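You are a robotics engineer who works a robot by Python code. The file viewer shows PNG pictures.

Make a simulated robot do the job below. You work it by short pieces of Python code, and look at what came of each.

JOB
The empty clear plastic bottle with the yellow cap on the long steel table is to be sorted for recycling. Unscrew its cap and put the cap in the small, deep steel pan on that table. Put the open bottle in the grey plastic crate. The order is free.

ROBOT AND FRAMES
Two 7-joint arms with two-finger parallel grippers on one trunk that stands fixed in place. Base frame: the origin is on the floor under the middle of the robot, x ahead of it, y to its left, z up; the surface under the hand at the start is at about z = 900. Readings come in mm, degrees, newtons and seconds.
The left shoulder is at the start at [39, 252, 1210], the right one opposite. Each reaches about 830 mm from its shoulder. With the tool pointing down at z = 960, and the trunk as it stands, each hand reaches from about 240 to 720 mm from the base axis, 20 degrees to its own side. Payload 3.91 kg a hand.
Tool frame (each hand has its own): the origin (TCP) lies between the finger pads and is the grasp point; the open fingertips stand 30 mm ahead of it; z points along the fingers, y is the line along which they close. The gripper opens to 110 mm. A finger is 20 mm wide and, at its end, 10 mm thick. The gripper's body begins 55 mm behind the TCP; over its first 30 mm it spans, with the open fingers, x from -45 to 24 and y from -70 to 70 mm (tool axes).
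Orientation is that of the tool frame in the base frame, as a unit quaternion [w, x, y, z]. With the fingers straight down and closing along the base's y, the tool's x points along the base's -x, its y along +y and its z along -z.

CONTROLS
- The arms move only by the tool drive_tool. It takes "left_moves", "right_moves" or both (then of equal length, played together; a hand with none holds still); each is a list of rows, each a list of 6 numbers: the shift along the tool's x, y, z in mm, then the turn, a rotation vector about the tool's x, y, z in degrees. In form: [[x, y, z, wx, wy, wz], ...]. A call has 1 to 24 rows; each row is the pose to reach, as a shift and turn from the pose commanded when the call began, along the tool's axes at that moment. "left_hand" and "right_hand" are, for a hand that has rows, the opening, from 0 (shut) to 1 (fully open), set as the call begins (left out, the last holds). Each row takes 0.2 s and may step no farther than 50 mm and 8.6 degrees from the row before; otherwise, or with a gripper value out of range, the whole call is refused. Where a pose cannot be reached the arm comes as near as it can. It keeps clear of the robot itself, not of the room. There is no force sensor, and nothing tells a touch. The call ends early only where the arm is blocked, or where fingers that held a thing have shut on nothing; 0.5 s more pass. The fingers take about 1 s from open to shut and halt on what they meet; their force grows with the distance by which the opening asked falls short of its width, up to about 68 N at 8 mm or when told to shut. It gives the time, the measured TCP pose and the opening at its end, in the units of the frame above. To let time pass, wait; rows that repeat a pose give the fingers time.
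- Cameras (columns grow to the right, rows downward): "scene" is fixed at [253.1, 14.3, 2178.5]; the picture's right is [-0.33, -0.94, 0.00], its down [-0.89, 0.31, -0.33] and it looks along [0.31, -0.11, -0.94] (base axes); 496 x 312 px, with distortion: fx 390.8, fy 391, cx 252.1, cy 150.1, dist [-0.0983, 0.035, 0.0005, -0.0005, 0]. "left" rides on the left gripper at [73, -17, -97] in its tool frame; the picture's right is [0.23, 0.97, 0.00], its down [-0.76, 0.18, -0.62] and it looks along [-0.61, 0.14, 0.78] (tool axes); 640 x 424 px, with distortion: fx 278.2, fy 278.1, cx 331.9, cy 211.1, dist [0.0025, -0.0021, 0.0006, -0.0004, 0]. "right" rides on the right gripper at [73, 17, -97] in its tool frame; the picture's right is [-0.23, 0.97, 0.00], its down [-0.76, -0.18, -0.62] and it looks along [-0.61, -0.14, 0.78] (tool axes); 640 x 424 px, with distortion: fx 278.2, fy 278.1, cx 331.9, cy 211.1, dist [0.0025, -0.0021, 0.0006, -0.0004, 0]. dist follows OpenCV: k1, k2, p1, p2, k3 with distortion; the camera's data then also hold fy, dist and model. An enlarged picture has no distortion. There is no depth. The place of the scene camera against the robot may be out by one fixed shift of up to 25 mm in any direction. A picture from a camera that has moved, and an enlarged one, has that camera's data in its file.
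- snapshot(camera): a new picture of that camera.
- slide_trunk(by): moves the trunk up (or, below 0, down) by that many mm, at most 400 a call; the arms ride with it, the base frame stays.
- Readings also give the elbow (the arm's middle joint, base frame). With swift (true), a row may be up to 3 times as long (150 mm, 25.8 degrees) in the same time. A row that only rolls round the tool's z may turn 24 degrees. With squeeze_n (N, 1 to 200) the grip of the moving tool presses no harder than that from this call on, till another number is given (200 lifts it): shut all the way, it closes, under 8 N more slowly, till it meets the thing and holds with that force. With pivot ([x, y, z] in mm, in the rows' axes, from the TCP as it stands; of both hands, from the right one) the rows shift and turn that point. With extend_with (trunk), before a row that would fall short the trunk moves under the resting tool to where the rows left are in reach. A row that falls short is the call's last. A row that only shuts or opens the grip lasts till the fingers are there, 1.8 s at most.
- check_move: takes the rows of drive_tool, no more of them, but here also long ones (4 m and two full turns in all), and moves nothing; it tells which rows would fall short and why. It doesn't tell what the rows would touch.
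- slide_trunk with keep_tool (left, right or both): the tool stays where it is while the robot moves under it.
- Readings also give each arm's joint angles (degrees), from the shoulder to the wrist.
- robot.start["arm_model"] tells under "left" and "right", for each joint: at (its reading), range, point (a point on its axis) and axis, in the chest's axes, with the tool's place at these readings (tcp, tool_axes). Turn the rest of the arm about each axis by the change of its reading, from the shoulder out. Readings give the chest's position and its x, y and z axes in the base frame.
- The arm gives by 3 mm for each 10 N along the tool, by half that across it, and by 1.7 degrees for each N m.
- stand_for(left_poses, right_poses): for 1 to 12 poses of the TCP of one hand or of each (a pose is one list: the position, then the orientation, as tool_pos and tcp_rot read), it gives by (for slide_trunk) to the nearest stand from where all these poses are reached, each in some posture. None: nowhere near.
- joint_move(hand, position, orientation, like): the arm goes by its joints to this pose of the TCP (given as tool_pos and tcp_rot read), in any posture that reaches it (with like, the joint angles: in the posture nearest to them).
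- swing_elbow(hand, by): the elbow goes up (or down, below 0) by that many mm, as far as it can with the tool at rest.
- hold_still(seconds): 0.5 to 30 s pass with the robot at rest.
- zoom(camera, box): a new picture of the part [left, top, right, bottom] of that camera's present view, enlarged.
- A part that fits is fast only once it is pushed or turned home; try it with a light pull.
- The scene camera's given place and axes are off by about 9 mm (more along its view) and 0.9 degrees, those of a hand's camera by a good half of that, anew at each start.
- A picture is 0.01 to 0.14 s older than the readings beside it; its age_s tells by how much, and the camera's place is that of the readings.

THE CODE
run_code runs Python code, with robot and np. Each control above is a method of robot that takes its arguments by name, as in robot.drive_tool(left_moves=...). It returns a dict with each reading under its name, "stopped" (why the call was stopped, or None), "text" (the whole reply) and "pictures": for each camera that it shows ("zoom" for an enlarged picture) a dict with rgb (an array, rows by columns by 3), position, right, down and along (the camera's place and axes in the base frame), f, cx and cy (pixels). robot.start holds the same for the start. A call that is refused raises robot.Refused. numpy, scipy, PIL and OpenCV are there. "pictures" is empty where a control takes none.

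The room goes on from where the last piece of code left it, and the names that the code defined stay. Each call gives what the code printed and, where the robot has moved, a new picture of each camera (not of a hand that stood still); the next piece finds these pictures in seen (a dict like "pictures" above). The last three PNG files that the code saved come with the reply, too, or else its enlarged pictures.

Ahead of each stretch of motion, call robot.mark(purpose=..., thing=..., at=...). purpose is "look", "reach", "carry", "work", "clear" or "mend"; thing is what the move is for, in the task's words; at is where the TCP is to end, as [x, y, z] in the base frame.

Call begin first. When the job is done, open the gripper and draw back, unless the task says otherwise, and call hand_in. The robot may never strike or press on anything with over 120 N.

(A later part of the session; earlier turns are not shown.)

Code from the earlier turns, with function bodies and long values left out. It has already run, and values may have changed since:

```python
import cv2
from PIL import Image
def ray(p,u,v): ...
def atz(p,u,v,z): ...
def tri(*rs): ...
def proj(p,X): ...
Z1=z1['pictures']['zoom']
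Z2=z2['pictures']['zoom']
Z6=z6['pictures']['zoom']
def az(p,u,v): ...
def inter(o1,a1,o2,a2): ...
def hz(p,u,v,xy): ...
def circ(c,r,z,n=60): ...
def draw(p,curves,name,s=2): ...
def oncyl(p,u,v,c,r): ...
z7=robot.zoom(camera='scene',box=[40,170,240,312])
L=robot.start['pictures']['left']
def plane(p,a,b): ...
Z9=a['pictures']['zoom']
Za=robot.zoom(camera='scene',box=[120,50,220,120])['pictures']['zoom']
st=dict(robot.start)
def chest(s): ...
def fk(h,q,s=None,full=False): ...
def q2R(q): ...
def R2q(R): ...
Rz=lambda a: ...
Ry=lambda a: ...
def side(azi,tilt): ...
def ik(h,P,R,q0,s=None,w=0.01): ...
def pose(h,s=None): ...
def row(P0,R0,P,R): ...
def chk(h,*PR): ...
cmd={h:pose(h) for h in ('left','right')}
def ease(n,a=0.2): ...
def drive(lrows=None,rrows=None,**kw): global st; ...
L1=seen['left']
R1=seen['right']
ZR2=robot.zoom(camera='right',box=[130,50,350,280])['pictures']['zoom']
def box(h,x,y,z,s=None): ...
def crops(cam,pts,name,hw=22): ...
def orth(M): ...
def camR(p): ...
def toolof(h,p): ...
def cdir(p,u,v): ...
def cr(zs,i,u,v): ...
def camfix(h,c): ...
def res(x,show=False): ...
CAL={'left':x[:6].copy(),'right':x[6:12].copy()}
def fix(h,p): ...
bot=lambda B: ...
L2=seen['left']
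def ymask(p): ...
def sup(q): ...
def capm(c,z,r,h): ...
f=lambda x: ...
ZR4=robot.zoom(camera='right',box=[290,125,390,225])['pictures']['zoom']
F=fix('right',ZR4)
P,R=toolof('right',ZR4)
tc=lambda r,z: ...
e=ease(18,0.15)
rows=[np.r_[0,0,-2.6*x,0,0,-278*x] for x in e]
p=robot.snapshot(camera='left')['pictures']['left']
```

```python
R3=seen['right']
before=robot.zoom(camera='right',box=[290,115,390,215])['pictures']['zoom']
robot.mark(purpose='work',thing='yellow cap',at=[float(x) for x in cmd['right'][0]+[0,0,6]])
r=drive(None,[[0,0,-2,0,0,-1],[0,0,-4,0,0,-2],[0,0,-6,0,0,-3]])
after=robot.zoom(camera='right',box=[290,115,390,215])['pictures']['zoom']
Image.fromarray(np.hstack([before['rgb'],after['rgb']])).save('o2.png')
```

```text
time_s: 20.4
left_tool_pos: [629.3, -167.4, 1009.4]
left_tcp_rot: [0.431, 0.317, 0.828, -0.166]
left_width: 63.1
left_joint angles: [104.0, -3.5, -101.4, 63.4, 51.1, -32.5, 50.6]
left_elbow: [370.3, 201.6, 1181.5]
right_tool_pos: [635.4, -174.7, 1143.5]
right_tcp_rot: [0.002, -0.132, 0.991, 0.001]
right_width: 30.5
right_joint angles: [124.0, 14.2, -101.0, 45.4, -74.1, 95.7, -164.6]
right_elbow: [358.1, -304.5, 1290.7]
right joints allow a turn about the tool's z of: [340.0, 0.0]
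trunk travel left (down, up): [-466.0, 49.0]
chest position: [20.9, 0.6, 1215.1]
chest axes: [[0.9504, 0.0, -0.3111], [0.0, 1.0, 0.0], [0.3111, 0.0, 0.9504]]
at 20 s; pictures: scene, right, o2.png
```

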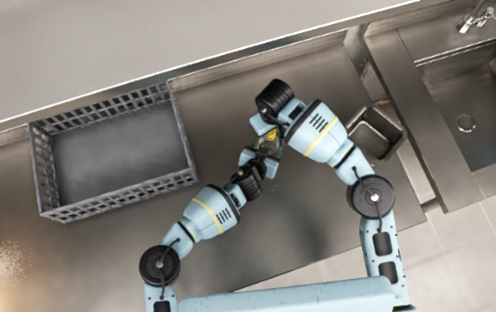

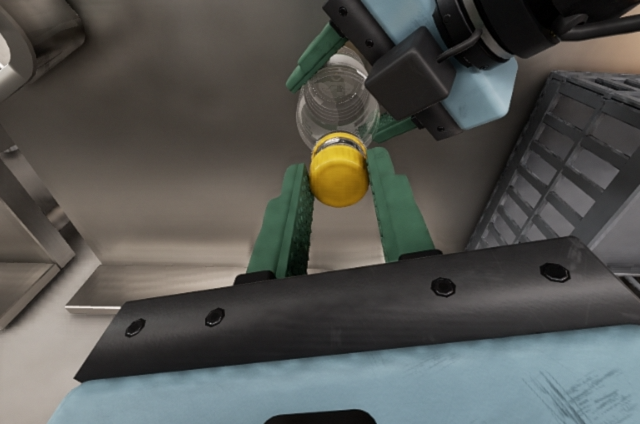

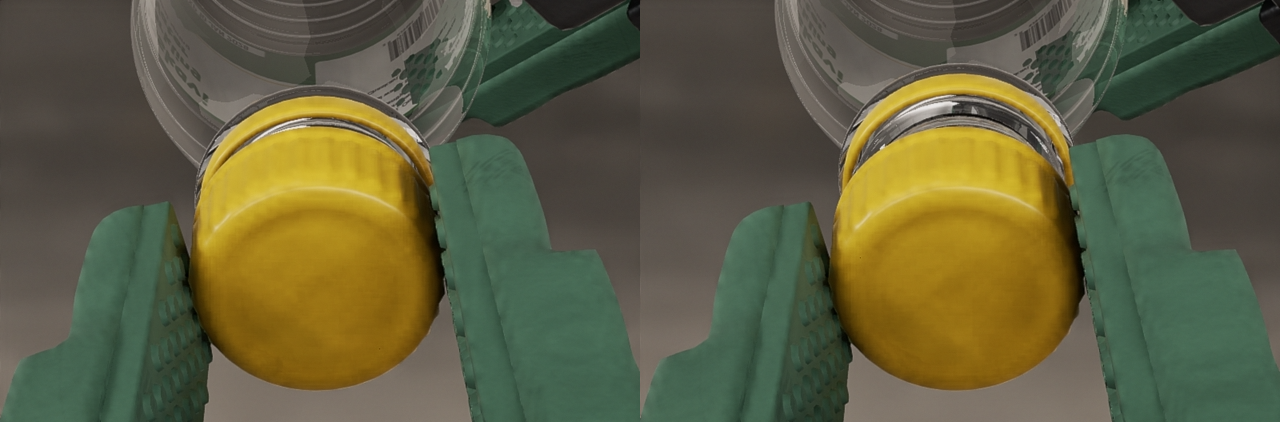

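```python
R4=seen['right']
off=np.r_[638,-175.3,1117]-atz(Z1,256.5,91,1117);print('scene off',off)
def sfix(p):
    q=dict(p);q['position']=np.array(p['position'])+off;return q
print('pan',tri(ray(sfix(Z2),147,147),ray(fix('right',Z9),459,243)),tri(ray(sfix(Z2),343,150),ray(fix('right',Z9),131,205)))
for z in (1000,):
    PI=np.array([atz(sfix(Z2),*a,z) for a in [(226,58),(347,150),(262,246),(144,147)]]);print(PI,PI.mean(0),np.linalg.norm(PI-np.roll(PI,1,0),axis=1))
    PO=np.array([atz(sfix(Z2),*a,z) for a in [(210,52),(226,47),(243,51),(353,135),(360,152),(356,169),(282,253),(262,260),(243,254),(137,164),(131,146),(136,128),(210,52)]])
PIc=np.vstack([PI,PI[:1]])
draw(fix('left',L1),[PO],'o1.png');draw(fix('right',R1),[PO,PIc],'o2.png');draw(fix('right',Z9),[PO,PIc],'o3.png')
```

```text
scene off [ 2.01 -0.87  0.  ]
pan (array([ 598.71, -430.19, 1002.84]), [np.float64(2.9808626356729286), np.float64(2.980862635672844)]) (array([ 539.53, -611.82,  988.43]), [np.float64(4.83474805673167), np.float64(4.834748056731685)])
[[ 658.83 -545.21 1000.  ]
 [ 532.37 -613.13 1000.  ]
 [ 471.97 -494.86 1000.  ]
 [ 599.36 -431.4  1000.  ]] [ 565.63 -521.15 1000.  ] [128.41 143.54 132.8  142.33]
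at 20 s; pictures: o1.png, o2.png, o3.png
```

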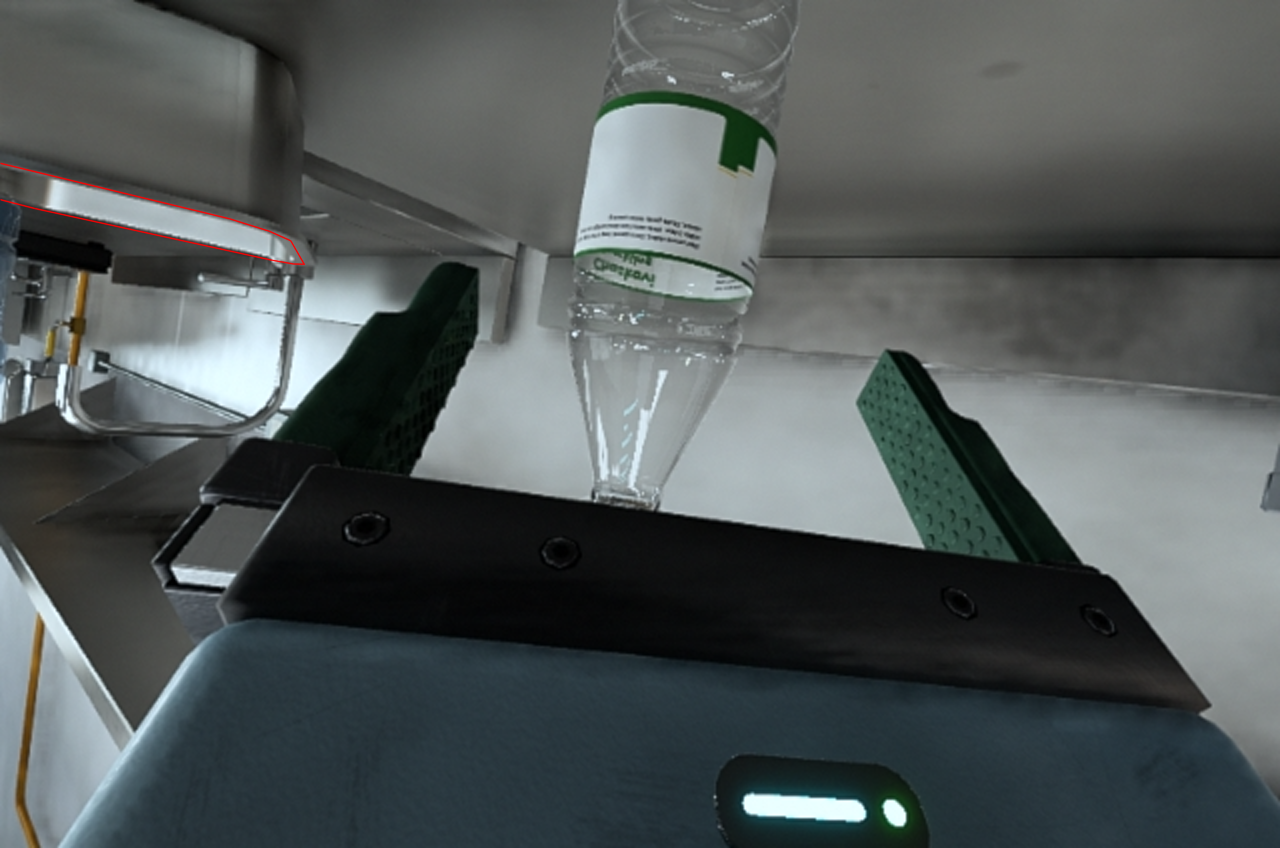

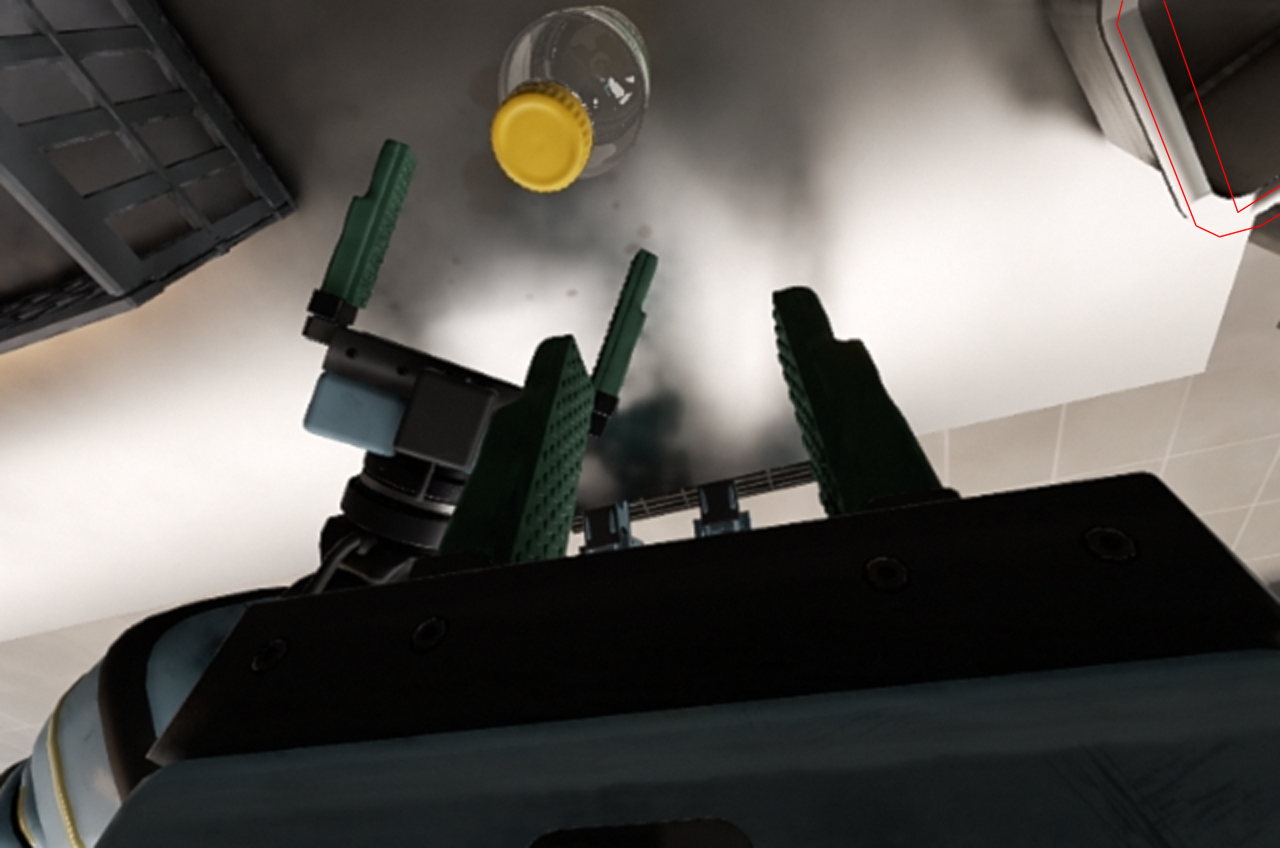

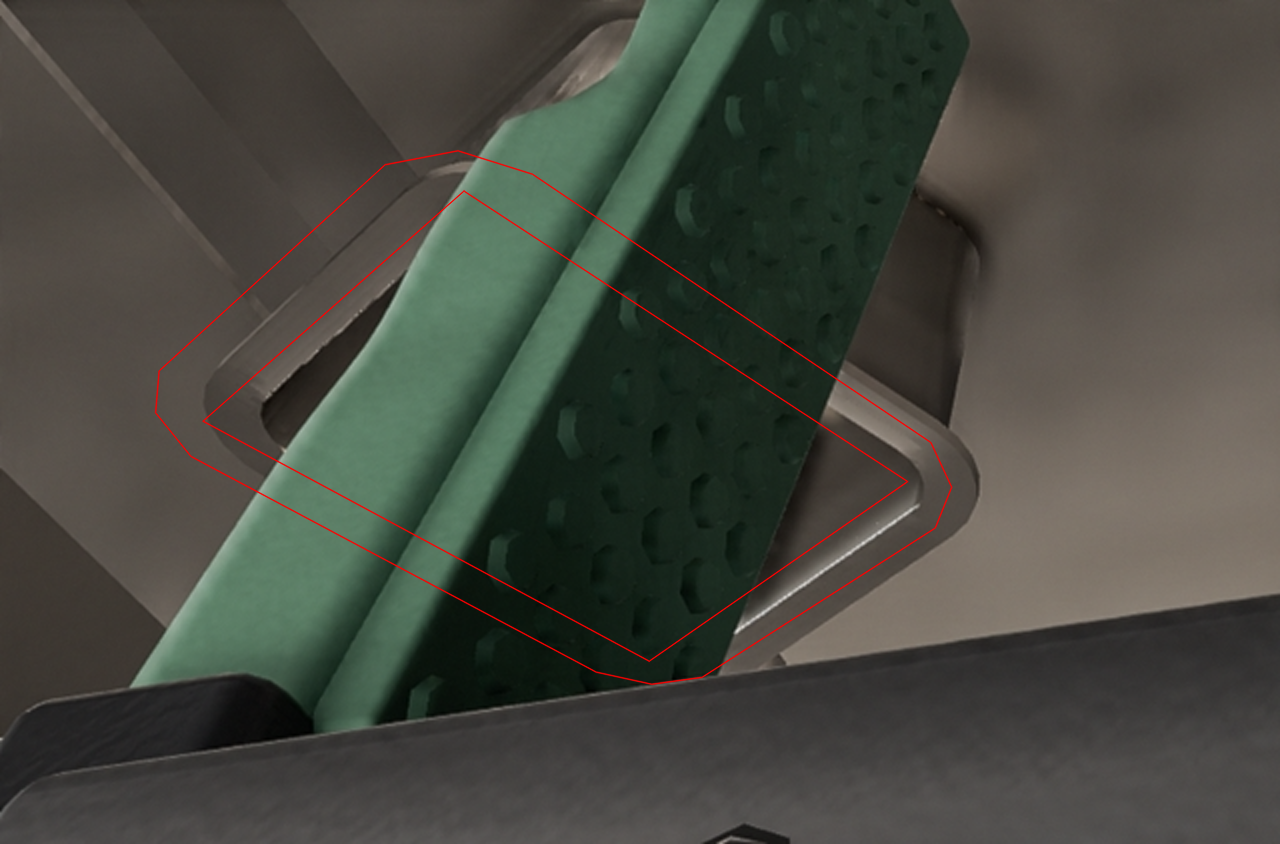

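```python
ZC=robot.zoom(camera='right',box=[440,50,640,310])['pictures']['zoom']
ZS=robot.zoom(camera='scene',box=[15,70,215,230])['pictures']['zoom']
Image.fromarray(ZC['rgb']).resize((1280,844),Image.BICUBIC).save('o1.png');Image.fromarray(ZS['rgb']).resize((992,624),Image.BICUBIC).save('o2.png')
F6=fix('left',Z6)
b=atz(F6,60,80,900);print(b,hz(F6,35,196,b));b2=atz(F6,528,173,900);print(b2,hz(F6,617,292,b2))
print(tri(ray(F6,60,80),ray(fix('right',ZR2),152,100)))
```

```text
[627.75  65.39 900.  ] [ 627.8    66.2  1059.56]
[632.14 528.88 900.  ] [ 632.91  528.38 1055.98]
(array([625.57,  65.06, 902.63]), [np.float64(0.7265027426740996), np.float64(0.7265027426742172)])
at 20 s; pictures: o1.png, o2.png
```

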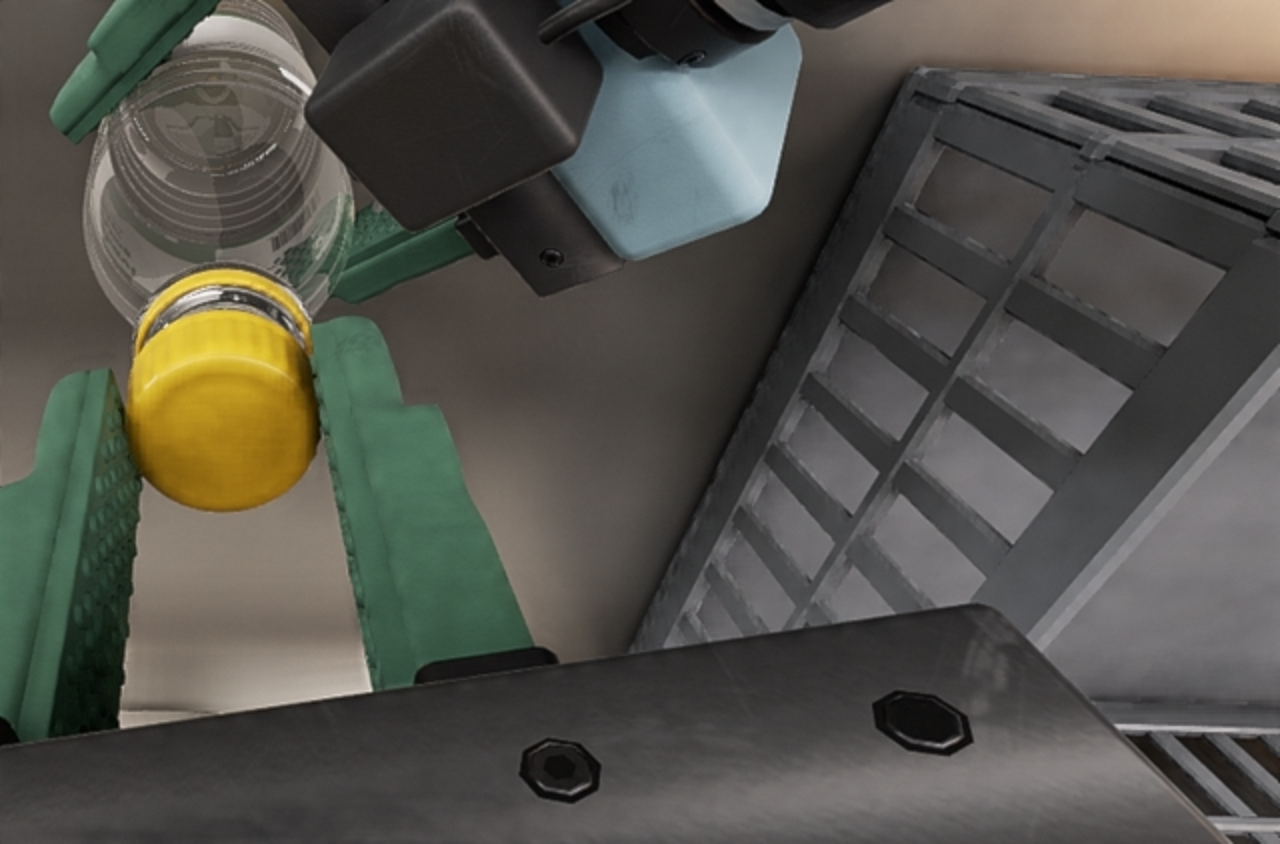

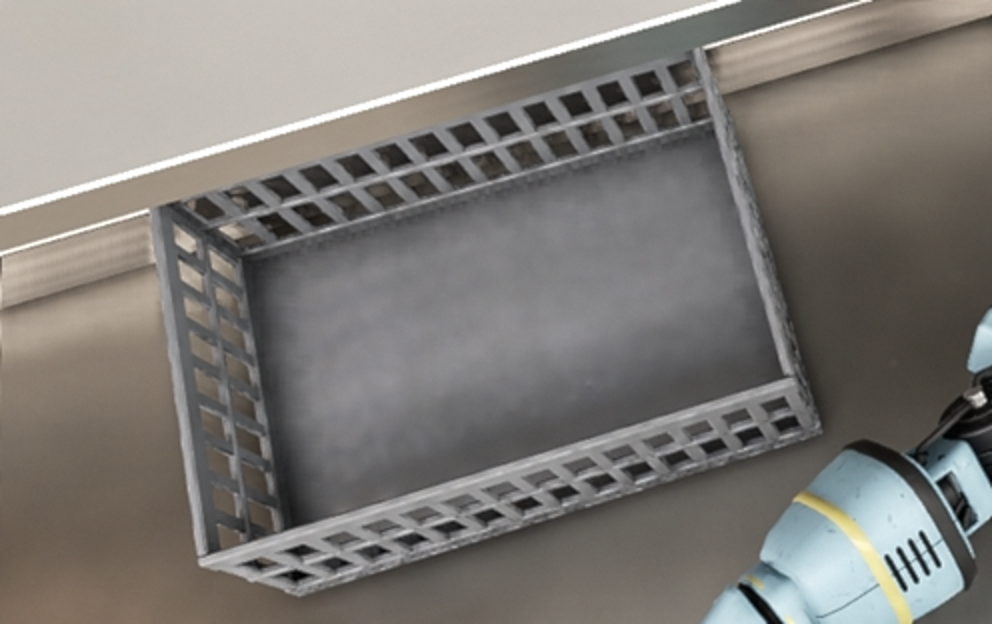

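```python
from scipy.interpolate import PchipInterpolator
def curve(pts):
    pts=np.array(pts,float);s=np.r_[0,np.cumsum(np.linalg.norm(np.diff(pts,axis=0),axis=1))];return PchipInterpolator(s/s[-1],pts)
def smooth(n):
    t=(np.arange(n)+0.5)/n;v=np.sin(np.pi*t)+0.08;return np.cumsum(v)/v.sum()
P0,R0=cmd['right']
cv=curve([P0,P0+[0,0,14],P0+[-5,-25,27],[582,-445,1135],[565,-513,1065]])
e=smooth(18)
rows=[np.r_[R0.T@(cv(x)-P0),0,0,77*max(0,(x-0.04)/0.96)] for x in e]
print(np.array([cv(x) for x in e]))
c=robot.check_move(right_moves=[list(a) for a in rows]+[list(np.r_[R0.T@(np.array([565,-513,938])-P0),0,0,77])])['text'];print(c)
if c.startswith('every'):
    robot.mark(purpose='carry',thing='yellow cap',at=[565,-513,938])
    r=drive(None,rows)
```

```text
[[ 635.86 -173.47 1150.  ]
 [ 635.83 -173.6  1159.08]
 [ 633.43 -185.62 1168.19]
 [ 629.35 -206.08 1171.06]
 [ 624.86 -229.03 1170.43]
 [ 619.59 -256.46 1168.85]
 [ 613.68 -287.47 1166.09]
 [ 607.34 -320.71 1162.06]
 [ 600.81 -354.51 1156.8 ]
 [ 594.35 -387.07 1150.48]
 [ 588.22 -416.73 1143.39]
 [ 582.63 -442.22 1135.92]
 [ 577.74 -463.2  1124.84]
 [ 573.56 -480.26 1108.54]
 [ 570.16 -493.61 1092.1 ]
 [ 567.58 -503.44 1078.61]
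 [ 565.85 -509.88 1069.46]
 [ 565.   -513.   1065.  ]]
every row is in reach
time_s: 24.3
left_tool_pos: [629.4, -167.4, 1009.3]
left_tcp_rot: [0.43, 0.318, 0.829, -0.166]
left_width: 63.1
left_joint angles: [103.9, -3.5, -101.3, 63.3, 51.1, -32.5, 50.5]
left_elbow: [370.3, 201.6, 1181.5]
right_tool_pos: [564.0, -514.5, 1066.0]
right_tcp_rot: [0.0, 0.515, 0.857, 0.001]
right_width: 30.5
right_joint angles: [122.5, 53.5, -108.2, 58.3, -79.2, 88.9, -114.7]
right_elbow: [256.7, -504.1, 1255.2]
right joints allow a turn about the tool's z of: [290.0, -50.0]
trunk travel left (down, up): [-466.0, 49.0]
chest position: [20.9, 0.5, 1215.2]
chest axes: [[0.9505, 0.0, -0.3108], [0.0, 1.0, 0.0001], [0.3108, -0.0001, 0.9505]]
at 24 s; pictures: scene, right
```

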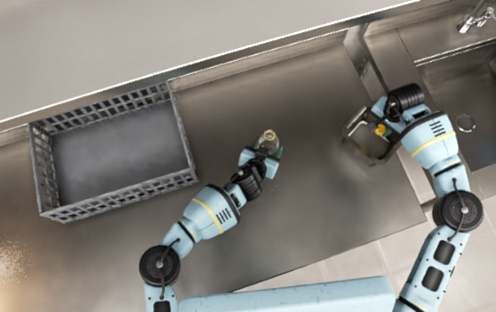

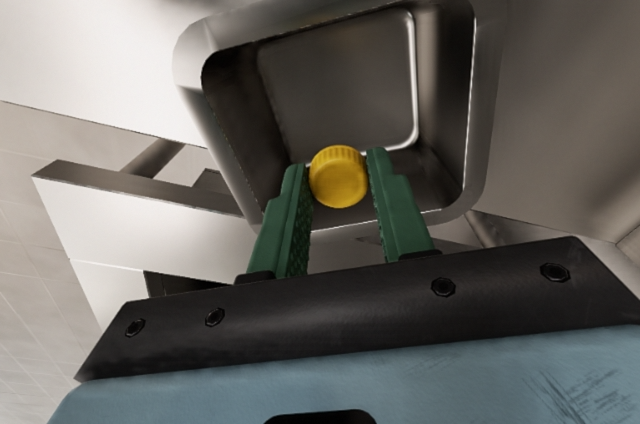

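```python
R5=seen['right'];F=fix('right',R5);P,R=toolof('right',R5)
for z in (998,1003):
  print(z,np.array([R.T@(atz(F,*a,z)-P) for a in [(203,85),(255,195),(475,30),(463,180),(430,210),(225,49),(380,5)]]))
print('floor',np.array([R.T@(atz(F,*a,903)-P) for a in [(259,55),(285,155),(410,15),(416,135),(395,148),(275,42)]]))
print(tri(ray(F,456,201),ray(sfix(Z2),226,61)),tri(ray(F,207,58),ray(sfix(Z2),262,242)),tri(ray(F,207,58),ray(fix('right',R1),614,98)))
# gripper body size from the left hand as seen by the right camera
PLt,RLt=toolof('left',L1);F2=fix('right',ZR2)
for uv in [(176,246),(159,297),(168,255),(188,208)]:
    o,d=ray(F2,*uv);o=RLt.T@(o-PLt);d=RLt.T@d;print(o+d*(-25-o[0])/d[0])
```

```text
998 [[ 50.45 -66.17  67.8 ]
 [-26.04 -67.12  67.57]
 [ 43.35  79.77  68.19]
 [-46.59  78.89  67.91]
 [-68.49  56.17  67.78]
 [ 63.87 -46.17  67.9 ]
 [ 64.11  34.61  68.12]]
1003 [[ 51.16 -63.76  62.81]
 [-23.02 -64.68  62.58]
 [ 44.27  77.78  63.18]
 [-42.96  76.93  62.92]
 [-64.19  54.9   62.79]
 [ 64.17 -44.36  62.9 ]
 [ 64.41  33.98  63.12]]
floor [[ 47.79 -55.13 162.83]
 [-43.39 -63.86 162.53]
 [ 47.16  68.15 163.17]
 [-51.75  68.35 162.87]
 [-60.96  47.06 162.78]
 [ 53.58 -38.99 162.89]]
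(array([ 652.48, -533.76, 1011.12]), [np.float64(4.464189019611385), np.float64(4.464189019611135)]) (array([ 479.33, -495.54,  987.27]), [np.float64(6.272414914728255), np.float64(6.272414914728219)]) (array([ 486.56, -484.56, 1004.3 ]), [np.float64(1.2255104358915818), np.float64(1.22551043589145)])
[-25.    52.72 -71.53]
[-25.    52.52 -95.9 ]
[-25.    54.59 -76.51]
[-25.    53.13 -53.51]
at 24 s; pictures: none, as the robot has not moved
```

```python
P0,R0=cmd['right'];d=np.array([4,6.5,130])
robot.mark(purpose='carry',thing='yellow cap',at=[float(x) for x in P0+R0@d])
r=drive(None,[np.r_[d[:2]*min(1,x*2),d[2]*x,0,0,0] for x in smooth(9)])
if not r['stopped']:
    robot.mark(purpose='clear',thing='yellow cap',at=[float(x) for x in cmd['right'][0]+[0,0,170]])
    r=drive(None,[[0]*6],right_hand=0.46)
    r=drive(None,[[0,0,-170*x,0,0,0] for x in smooth(9)])
```

```text
time_s: 26.4
left_tool_pos: [628.9, -167.3, 1009.5]
left_tcp_rot: [0.431, 0.318, 0.828, -0.166]
left_width: 63.1
left_joint angles: [103.8, -3.5, -101.4, 63.3, 51.1, -32.5, 50.5]
left_elbow: [370.3, 201.6, 1181.5]
right_tool_pos: [568.3, -508.9, 934.9]
right_tcp_rot: [0.0, 0.515, 0.857, 0.001]
right_width: 30.5
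right_joint angles: [108.8, 51.3, -110.0, 55.8, -78.3, 74.3, -115.3]
right_elbow: [271.7, -494.3, 1205.0]
right joints allow a turn about the tool's z of: [290.0, -50.0]
trunk travel left (down, up): [-466.0, 49.0]
chest position: [20.9, 0.2, 1214.5]
chest axes: [[0.9508, 0.0, -0.3097], [0.0, 1.0, -0.0001], [0.3097, 0.0001, 0.9508]]
time_s: 27.0
left_tool_pos: [629.1, -167.6, 1009.3]
left_tcp_rot: [0.431, 0.318, 0.828, -0.166]
left_width: 63.1
left_joint angles: [103.9, -3.5, -101.3, 63.3, 51.0, -32.5, 50.6]
left_elbow: [370.3, 201.6, 1181.5]
right_tool_pos: [569.0, -509.0, 933.4]
right_tcp_rot: [0.001, 0.515, 0.857, 0.001]
right_width: 50.6
right_joint angles: [108.8, 51.2, -110.1, 56.0, -78.3, 74.1, -115.1]
right_elbow: [269.4, -495.4, 1201.8]
right joints allow a turn about the tool's z of: [290.0, -50.0]
trunk travel left (down, up): [-466.0, 49.0]
chest position: [21.4, 0.0, 1214.4]
chest axes: [[0.9506, 0.0, -0.3103], [0.0, 1.0, 0.0], [0.3103, 0.0, 0.9506]]
time_s: 29.1
left_tool_pos: [629.1, -167.4, 1009.3]
left_tcp_rot: [0.431, 0.318, 0.828, -0.166]
left_width: 63.1
left_joint angles: [104.0, -3.5, -101.3, 63.4, 51.0, -32.6, 50.6]
left_elbow: [367.3, 203.4, 1180.6]
right_tool_pos: [569.6, -507.5, 1104.9]
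right_tcp_rot: [0.001, 0.515, 0.857, 0.002]
right_width: 50.6
right_joint angles: [126.6, 51.4, -108.5, 55.7, -78.3, 93.1, -115.2]
right_elbow: [261.9, -492.5, 1273.8]
right joints allow a turn about the tool's z of: [290.0, -50.0]
trunk travel left (down, up): [-466.0, 49.0]
chest position: [19.9, -0.1, 1215.3]
chest axes: [[0.9503, 0.0, -0.3113], [0.0, 1.0, -0.0001], [0.3113, 0.0001, 0.9503]]
at 29 s; pictures: scene, right
```

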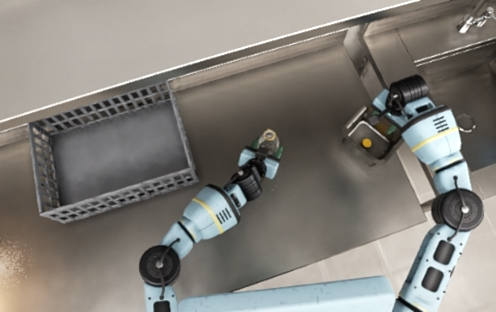

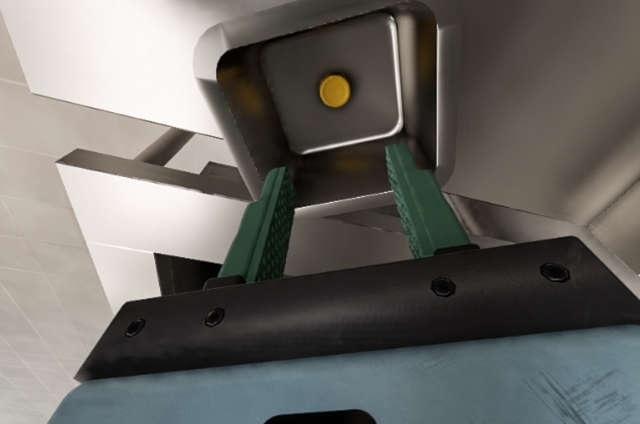

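```python
Z7=z7['pictures']['zoom'];Ps,Rs_=pose('left',robot.start)
print('wrist',Rs_.T@(atz(Z7,615/2,198/2,1479)-Ps))
for uv in [(745,430),(780,397),(741,345),(703,375),(712,405)]:
    print(Rs_.T@(atz(Z7,uv[0]/2,uv[1]/2,1400)-Ps))
n1,c1=plane(sfix(Za),(0,203),(240,135))
for uv in [(5,414),(30,416)]:
    o,d=ray(fix('left',L),*uv);print('shelf',o+d*(c1-n1@o)/(n1@d))
o,Rc=camfix('left',CAL['left'])
cube=np.array([o+Rc@np.array([a,b,c]) for a in(-14,14) for b in(-14,14) for c in(0,-28)])
for azi,P in ((0,[810,260,1015]),(-15,[810,230,1015]),(-25,[805,210,1015])):
    Rr=side(azi,35);W=cube@Rr.T+P
    q,e_=ik('left',P,Rr,st['left_joint angles']);pts=fk('left',q,full=True)[2]
    ax=np.cross(pts[5]-pts[4],Rr[:,2]);ax/=np.linalg.norm(ax)
    print(azi,'cam min',W.min(0),'q',q,e_,'elbow',pts[3],'wrist',pts[5],'j6 axis',ax)
print(np.array([atz(sfix(ZS),u/2,v/2,z) for u,v,z in [(716,135,906),(243,266,906),(803,378,1059),(198,564,1059),(207,554,1059),(786,375,1059),(820,432,900),(298,596,900)]]))
```

```text
wrist [   3.79   12.62 -189.53]
[ 106.8    -2.77 -110.49]
[  98.33  -21.97 -110.46]
[  70.32  -11.79 -110.48]
[  77.32    8.46 -110.52]
[  91.37    8.28 -110.52]
shelf [ 797.77 -193.59 1286.43]
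shelf [ 797.93 -167.77 1287.04]
0 cam min [651.7  214.32 994.64] q [103.19  19.96 -98.79  40.47  61.15 -30.9   41.95] 0.0024598518723458885 elbow [ 360.27  337.64 1176.63] wrist [ 654.32  259.98 1123.97] j6 axis [0.38 0.74 0.55]
-15 cam min [650.26 222.22 994.64] q [ 98.71  19.08 -84.56  36.38  79.07 -29.29   4.57] 0.009285961732906233 elbow [ 359.3   332.45 1158.74] wrist [ 659.64  270.3  1123.99] j6 axis [0.3  0.95 0.07]
-25 cam min [647.72 225.09 994.64] q [ 95.44  17.02 -71.3   32.53  87.26 -34.19 -19.98] 0.013150468813857251 elbow [ 359.61  322.12 1146.65] wrist [ 663.93  275.82 1124.  ] j6 axis [ 0.22  0.93 -0.28]
[[ 939.01   82.71  906.  ]
 [ 954.43  532.72  906.  ]
 [ 627.59   66.02 1059.  ]
 [ 638.31  543.15 1059.  ]
 [ 643.7   535.46 1059.  ]
 [ 634.45   78.08 1059.  ]
 [ 627.     73.49  900.  ]
 [ 636.4   541.19  900.  ]]
at 29 s; pictures: none, as the robot has not moved
```

```python
P0,R0=cmd['left']
cv=curve([P0,P0+[0,2,60],[636,-115,1165],[660,5,1198],[712,165,1195],[748,232,1160]])
e=smooth(22)
rows=[row(P0,R0,cv(x),Rz(37*max(0,(x-0.08)/0.92))@R0) for x in e]
print(np.array([cv(x) for x in e]))
Rf=Rz(37)@R0
c=robot.check_move(left_moves=rows+[row(P0,R0,[820,245,1100],Rf),row(P0,R0,[820,245,1012],Rf)])['text'];print(c)
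if c.startswith('every'):
    robot.mark(purpose='carry',thing='open bottle',at=[820,245,1015])
    r=drive(rows)
```

```text
[[ 629.64 -167.38 1014.48]
 [ 629.64 -167.24 1024.94]
 [ 629.64 -166.82 1040.04]
 [ 629.64 -165.96 1059.16]
 [ 629.77 -163.62 1082.01]
 [ 630.8  -154.51 1110.33]
 [ 632.83 -138.32 1140.01]
 [ 635.62 -117.65 1163.11]
 [ 639.84  -91.48 1177.18]
 [ 646.61  -55.8  1189.18]
 [ 654.94  -16.58 1196.69]
 [ 663.78   20.01 1197.98]
 [ 673.63   55.75 1197.74]
 [ 684.29   90.27 1197.24]
 [ 695.22  122.12 1196.51]
 [ 705.9   150.21 1195.6 ]
 [ 715.94  173.91 1193.82]
 [ 725.54  193.37 1186.42]
 [ 734.03  208.8  1176.96]
 [ 740.82  220.33 1168.68]
 [ 745.54  228.05 1162.93]
 [ 748.    232.   1160.  ]]
every row is in reach
time_s: 34.0
left_tool_pos: [745.6, 233.0, 1159.8]
left_tcp_rot: [0.459, 0.042, 0.887, -0.021]
left_width: 63.1
left_joint angles: [118.4, 33.3, -97.6, 71.2, 62.3, -47.0, 46.6]
left_elbow: [330.7, 410.3, 1258.4]
right_tool_pos: [568.5, -508.9, 1106.1]
right_tcp_rot: [0.001, 0.515, 0.857, 0.001]
right_width: 50.6
right_joint angles: [126.3, 51.3, -108.6, 55.6, -78.3, 92.9, -115.3]
right_elbow: [261.9, -492.5, 1273.8]
left joints allow a turn about the tool's z of: [230.0, -190.0]
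trunk travel left (down, up): [-466.0, 49.0]
chest position: [20.8, 0.8, 1216.0]
chest axes: [[0.9511, 0.0, -0.3089], [0.0, 1.0, 0.0], [0.3089, 0.0, 0.9511]]
at 34 s; pictures: scene, left
```

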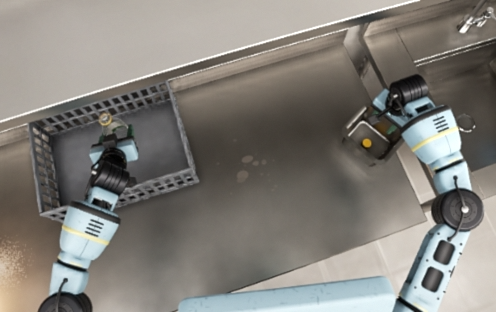

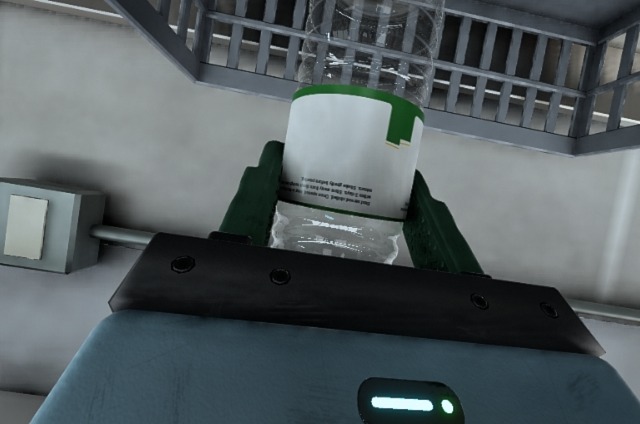

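```python
ZF=robot.zoom(camera='left',box=[440,0,640,170])['pictures']['zoom']
im=(255*(ZF['rgb']/255.)**0.6).astype(np.uint8)
Image.fromarray(im).resize((1280,844),Image.BICUBIC).save('o1.png')
```

```text
at 34 s; pictures: o1.png
```

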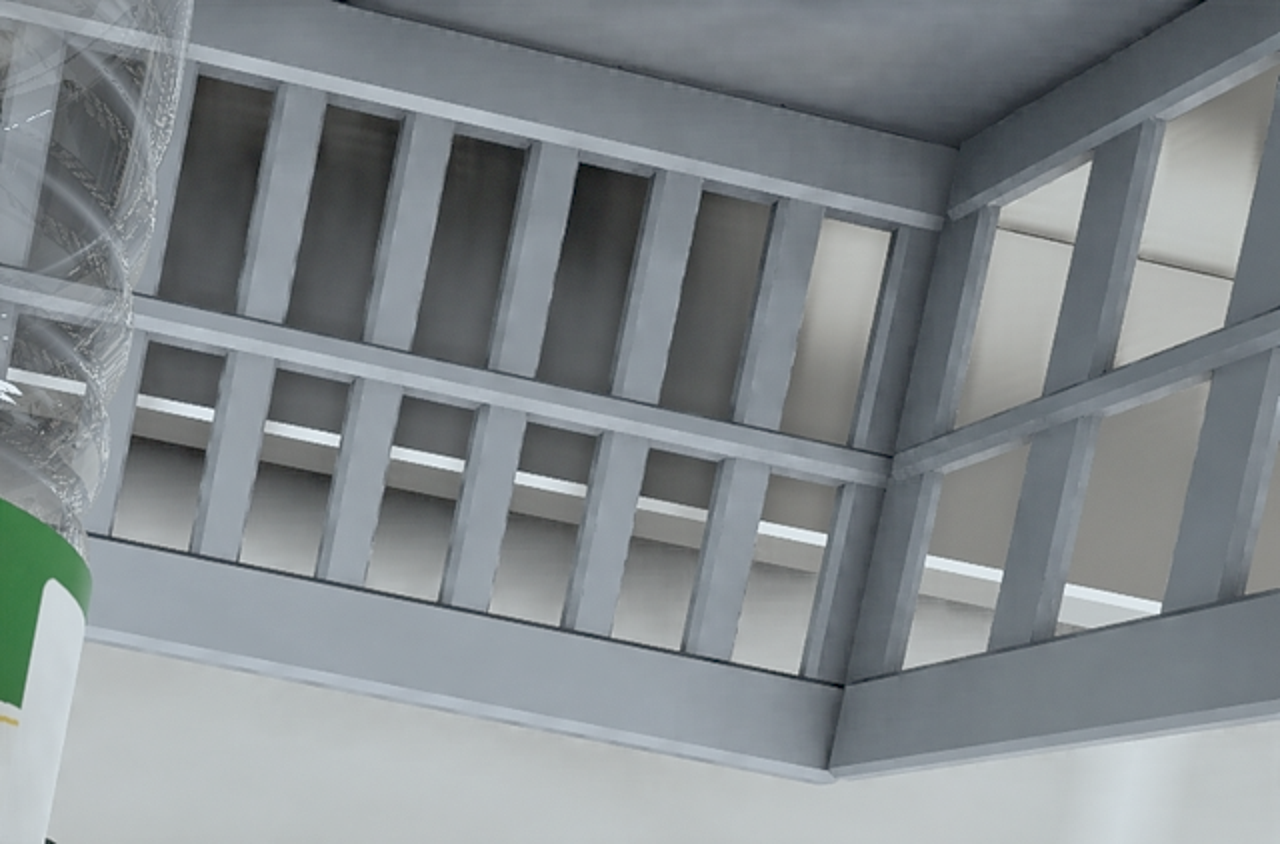

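```python
FF=fix('left',ZF)
print(tri(ray(FF,479,74.5),ray(sfix(ZS),121.5,133)))
for X in (935,945,955):
    out=[]
    for u,v in [(958,149),(948,214),(892,458),(890,476),(845,687),(830,770)]:
        o,d=ray(FF,u/2,v/2);out.append((o+d*(X-o[0])/d[0]))
    print(X,np.array(out)[:,1].mean(),np.array(out)[:,2])
FC=fix('right',ZC)
out=[]
for u,v in [(853,180),(884,222),(1000,283),(1015,290),(1160,362),(1240,410)]:
    o,d=ray(FC,u/2,v/2);out.append(o+d*(65-o[1])/d[1])
print(np.array(out))
out=[]
for u,v in [(130,93),(127,110),(122,145),(121,149),(116,186),(113,205)]:
    o,d=ray(F6,u,v);out.append(o+d*(628-o[0])/d[0])
print(np.array(out))
```

```text
(array([964.06, 538.32, 890.27]), [np.float64(1.266812018850776), np.float64(1.266812018850609)])
935 510.5134018181083 [ 913.45  928.32  985.68  989.86 1040.17 1060.05]
945 519.6676884753057 [ 905.76  921.11  980.27  984.57 1036.47 1056.97]
955 528.8219751325031 [ 898.08  913.89  974.85  979.29 1032.76 1053.89]
[[ 661.3    65.    901.03]
 [ 667.94   65.    926.  ]
 [ 665.82   65.    983.13]
 [ 665.39   65.    989.16]
 [ 662.74   65.   1038.52]
 [ 663.08   65.   1061.13]]
[[ 628.    127.64  899.01]
 [ 628.    125.8   928.25]
 [ 628.    123.37  981.27]
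 [ 628.    122.78  986.92]
 [ 628.    120.86 1033.91]
 [ 628.    119.68 1055.51]]
at 34 s; pictures: none, as the robot has not moved
```

```python
P0,R0=cmd['left']
cv=curve([P0,[795,241,1128],[821,245,1090],[821,245,1016.5]])
t=(np.arange(15)+0.5)/15;v=np.sin(np.pi*t**0.8)+0.05;e=np.cumsum(v)/v.sum()
rows=[row(P0,R0,cv(x),R0) for x in e]
print(np.array([cv(x) for x in e]))
c=robot.check_move(left_moves=rows)['text'];print(c)
if c.startswith('every'):
    robot.mark(purpose='carry',thing='open bottle',at=[821,245,1016.5])
    r=drive(rows)
    print(toolof('left',robot.snapshot(camera='left')['pictures']['left'])[0],fk('left',st['left_joint angles'])[0])
    Image.fromarray(robot.zoom(camera='scene',box=[15,70,215,230])['pictures']['zoom']['rgb']).resize((992,624),Image.BICUBIC).save('o2.png')
    Image.fromarray(robot.zoom(camera='left',box=[270,0,480,130])['pictures']['zoom']['rgb']).save('o1.png')
```

```text
[[ 752.05  232.82 1158.2 ]
 [ 760.16  234.46 1154.13]
 [ 770.79  236.56 1147.78]
 [ 782.58  238.8  1139.2 ]
 [ 794.33  240.89 1128.68]
 [ 806.98  242.9  1115.89]
 [ 818.05  244.57 1100.97]
 [ 821.    245.   1085.64]
 [ 821.    245.   1070.64]
 [ 821.    245.   1056.44]
 [ 821.    245.   1043.65]
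 [ 821.    245.   1032.85]
 [ 821.    245.   1024.5 ]
 [ 821.    245.   1018.98]
 [ 821.    245.   1016.5 ]]
every row is in reach
time_s: 37.5
left_tool_pos: [820.9, 244.6, 1016.6]
left_tcp_rot: [0.463, 0.037, 0.885, -0.02]
left_width: 63.1
left_joint angles: [101.7, 16.1, -95.5, 32.6, 72.3, -27.9, 25.2]
left_elbow: [365.6, 315.4, 1171.3]
right_tool_pos: [568.5, -508.8, 1106.1]
right_tcp_rot: [0.001, 0.515, 0.857, 0.001]
right_width: 50.6
right_joint angles: [126.2, 51.3, -108.6, 55.6, -78.3, 92.9, -115.3]
right_elbow: [261.9, -492.5, 1273.8]
left joints allow a turn about the tool's z of: [200.0, -150.0]
trunk travel left (down, up): [-466.0, 49.0]
chest position: [20.7, 0.8, 1216.2]
chest axes: [[0.9513, 0.0, -0.3084], [0.0, 1.0, 0.0], [0.3084, 0.0, 0.9513]]
[ 820.13  244.87 1016.58] [ 820.61  244.73 1016.49]
at 37 s; pictures: scene, left, o2.png, o1.png
```

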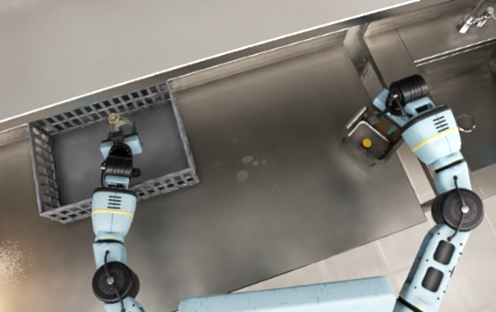

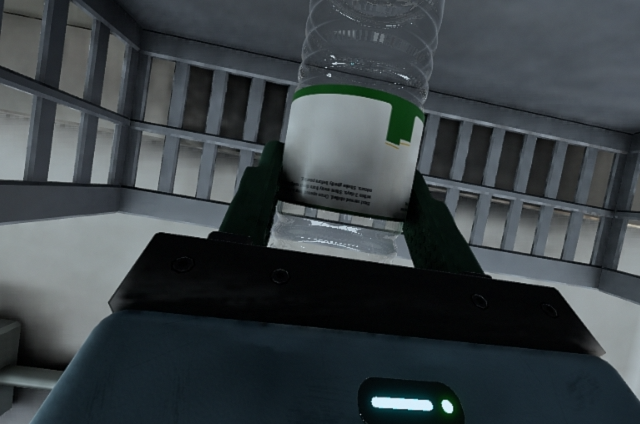

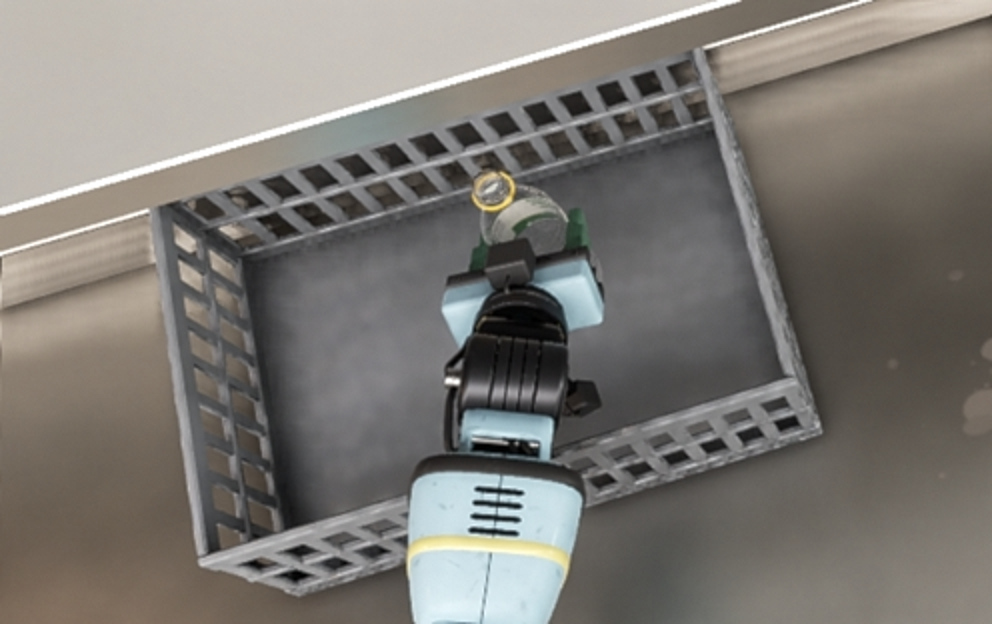

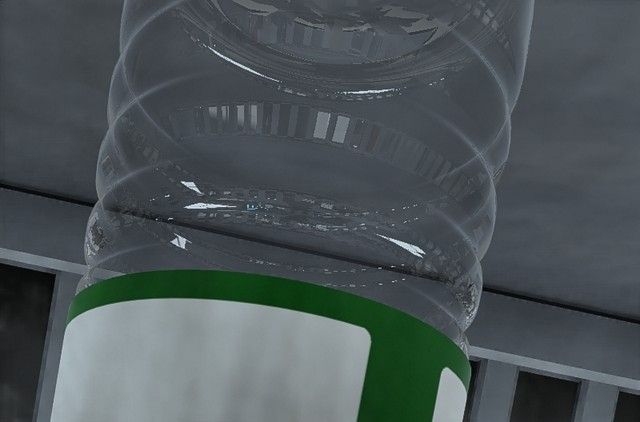

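```python
ZG=robot.zoom(camera='left',box=[540,85,640,175])['pictures']['zoom']
Image.fromarray((255*(ZG['rgb']/255.)**0.6).astype(np.uint8)).save('o1.png')
FG=fix('left',ZG)
g=cv2.GaussianBlur(cv2.cvtColor(np.ascontiguousarray(ZG['rgb']),cv2.COLOR_RGB2GRAY),(0,0),1.5)
n1,c1=plane(FF,(175,1.5),(479,74.5))
for u in (40,120,200,280,360):
    v0=int(90+u*0.25);vv=v0-35+int(np.argmin(g[v0-35:v0+35,u]));o,d=ray(FG,u,vv);print(u,vv,o+d*(c1-n1@o)/(n1@d))
```

```text
40 128 [944.06 413.38 904.82]
120 146 [944.13 430.59 905.04]
200 163 [944.75 448.4  904.84]
280 180 [945.38 466.46 904.63]
360 197 [946.02 484.77 904.42]
at 37 s; pictures: o1.png
```

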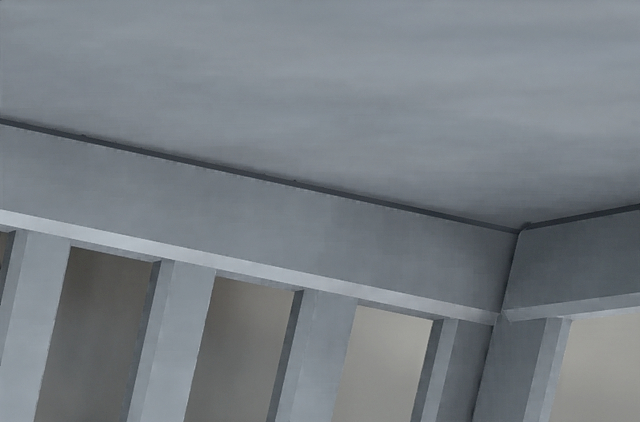

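```python
P0,R0=cmd['left']
robot.mark(purpose='carry',thing='open bottle',at=[821,245,1014])
r=drive([row(P0,R0,P0-[0,0,2.5],R0)])
robot.mark(purpose='clear',thing='open bottle',at=[690,257,1165])
r=drive([[0]*6],left_hand=1)
P0,R0=cmd['left']
cv=curve([P0,[818,245.3,1060],[810,246,1105],[760,250.5,1145],[690,257,1165]])
rows=[row(P0,R0,cv(x),R0) for x in smooth(13)]
c=robot.check_move(left_moves=rows)['text'];print(c)
if c.startswith('every') and st['left_width']>100:
    r=drive(rows)
Image.fromarray(robot.zoom(camera='scene',box=[15,70,215,230])['pictures']['zoom']['rgb']).resize((992,624),Image.BICUBIC).save('o1.png')
Image.fromarray(np.hstack([Z2['rgb'],robot.zoom(camera='scene',box=[330,90,420,180])['pictures']['zoom']['rgb']])).save('o2.png')
```

```text
time_s: 38.1
left_tool_pos: [820.3, 243.9, 1013.8]
left_tcp_rot: [0.463, 0.037, 0.885, -0.02]
left_width: 63.1
left_joint angles: [101.4, 15.8, -95.4, 32.0, 72.4, -27.6, 24.8]
left_elbow: [365.7, 314.2, 1169.7]
right_tool_pos: [568.3, -508.9, 1106.1]
right_tcp_rot: [0.001, 0.515, 0.857, 0.001]
right_width: 50.6
right_joint angles: [126.2, 51.3, -108.6, 55.6, -78.3, 92.9, -115.3]
right_elbow: [261.9, -492.5, 1273.8]
left joints allow a turn about the tool's z of: [200.0, -150.0]
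trunk travel left (down, up): [-466.0, 49.0]
chest position: [20.4, 0.7, 1216.2]
chest axes: [[0.9514, 0.0, -0.308], [0.0, 1.0, 0.0001], [0.308, -0.0001, 0.9514]]
time_s: 38.9
left_tool_pos: [821.0, 244.1, 1013.4]
left_tcp_rot: [0.463, 0.037, 0.885, -0.02]
left_width: 109.6
left_joint angles: [101.3, 15.7, -95.3, 31.8, 72.5, -27.6, 24.5]
left_elbow: [367.0, 311.4, 1169.4]
right_tool_pos: [568.3, -508.7, 1106.2]
right_tcp_rot: [0.001, 0.515, 0.857, 0.001]
right_width: 50.6
right_joint angles: [126.2, 51.3, -108.5, 55.6, -78.3, 92.9, -115.3]
right_elbow: [261.9, -492.5, 1273.8]
left joints allow a turn about the tool's z of: [200.0, -150.0]
trunk travel left (down, up): [-466.0, 49.0]
chest position: [20.5, 0.8, 1216.2]
chest axes: [[0.9513, 0.0, -0.3082], [0.0, 1.0, 0.0], [0.3082, 0.0, 0.9513]]
every row is in reach
time_s: 41.9
left_tool_pos: [688.6, 257.8, 1163.7]
left_tcp_rot: [0.463, 0.038, 0.885, -0.02]
left_width: 109.6
left_joint angles: [120.3, 44.4, -97.7, 89.2, 57.0, -51.4, 54.2]
left_elbow: [293.5, 462.7, 1262.1]
right_tool_pos: [568.4, -508.8, 1106.0]
right_tcp_rot: [0.0, 0.515, 0.857, 0.001]
right_width: 50.6
right_joint angles: [126.1, 51.3, -108.5, 55.6, -78.3, 92.9, -115.3]
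right_elbow: [263.9, -493.9, 1273.6]
left joints allow a turn about the tool's z of: [250.0, -200.0]
trunk travel left (down, up): [-466.0, 49.0]
chest position: [20.6, 0.8, 1216.3]
chest axes: [[0.9514, 0.0, -0.308], [0.0, 1.0, 0.0], [0.308, 0.0, 0.9514]]
at 42 s; pictures: scene, left, o1.png, o2.png
```

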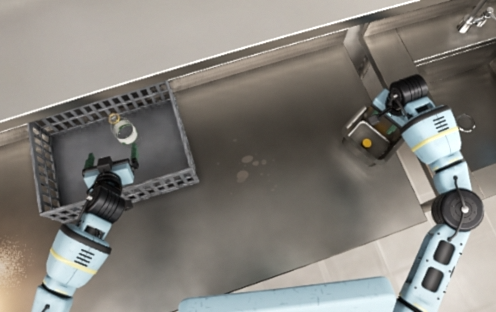

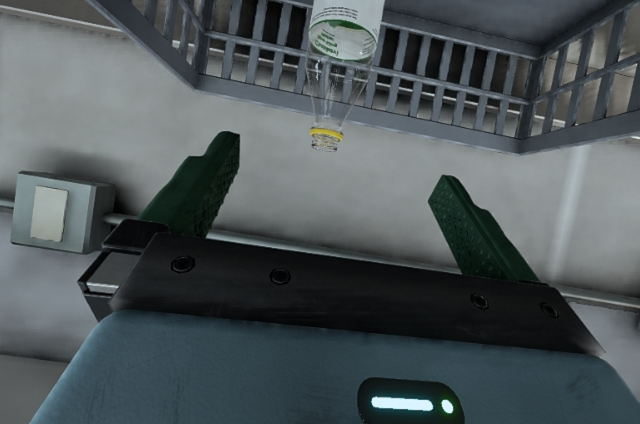

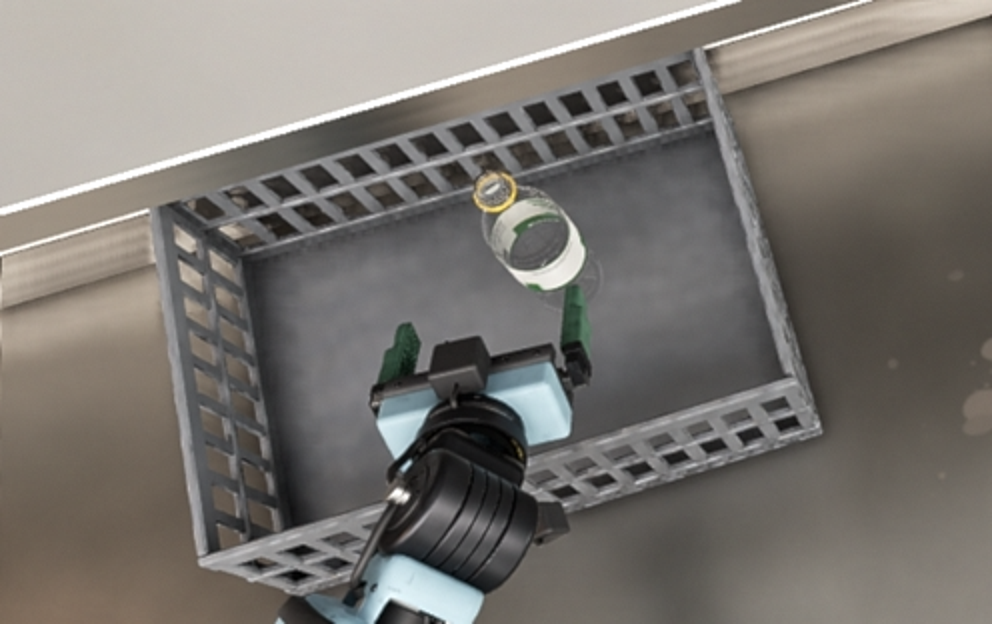

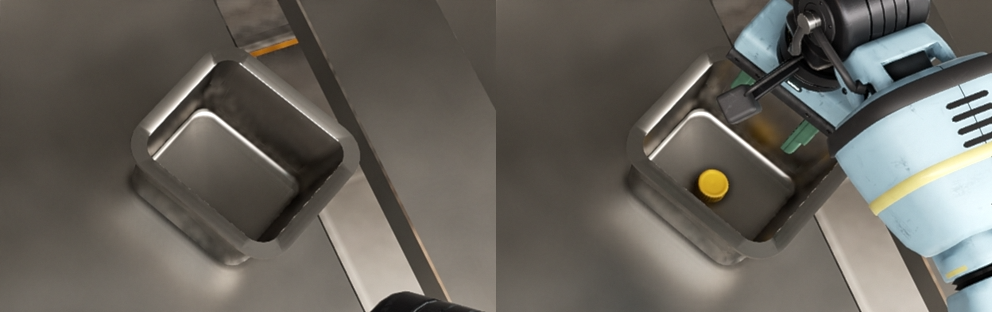

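Request:
hand_in()

```text
Handed in.
```

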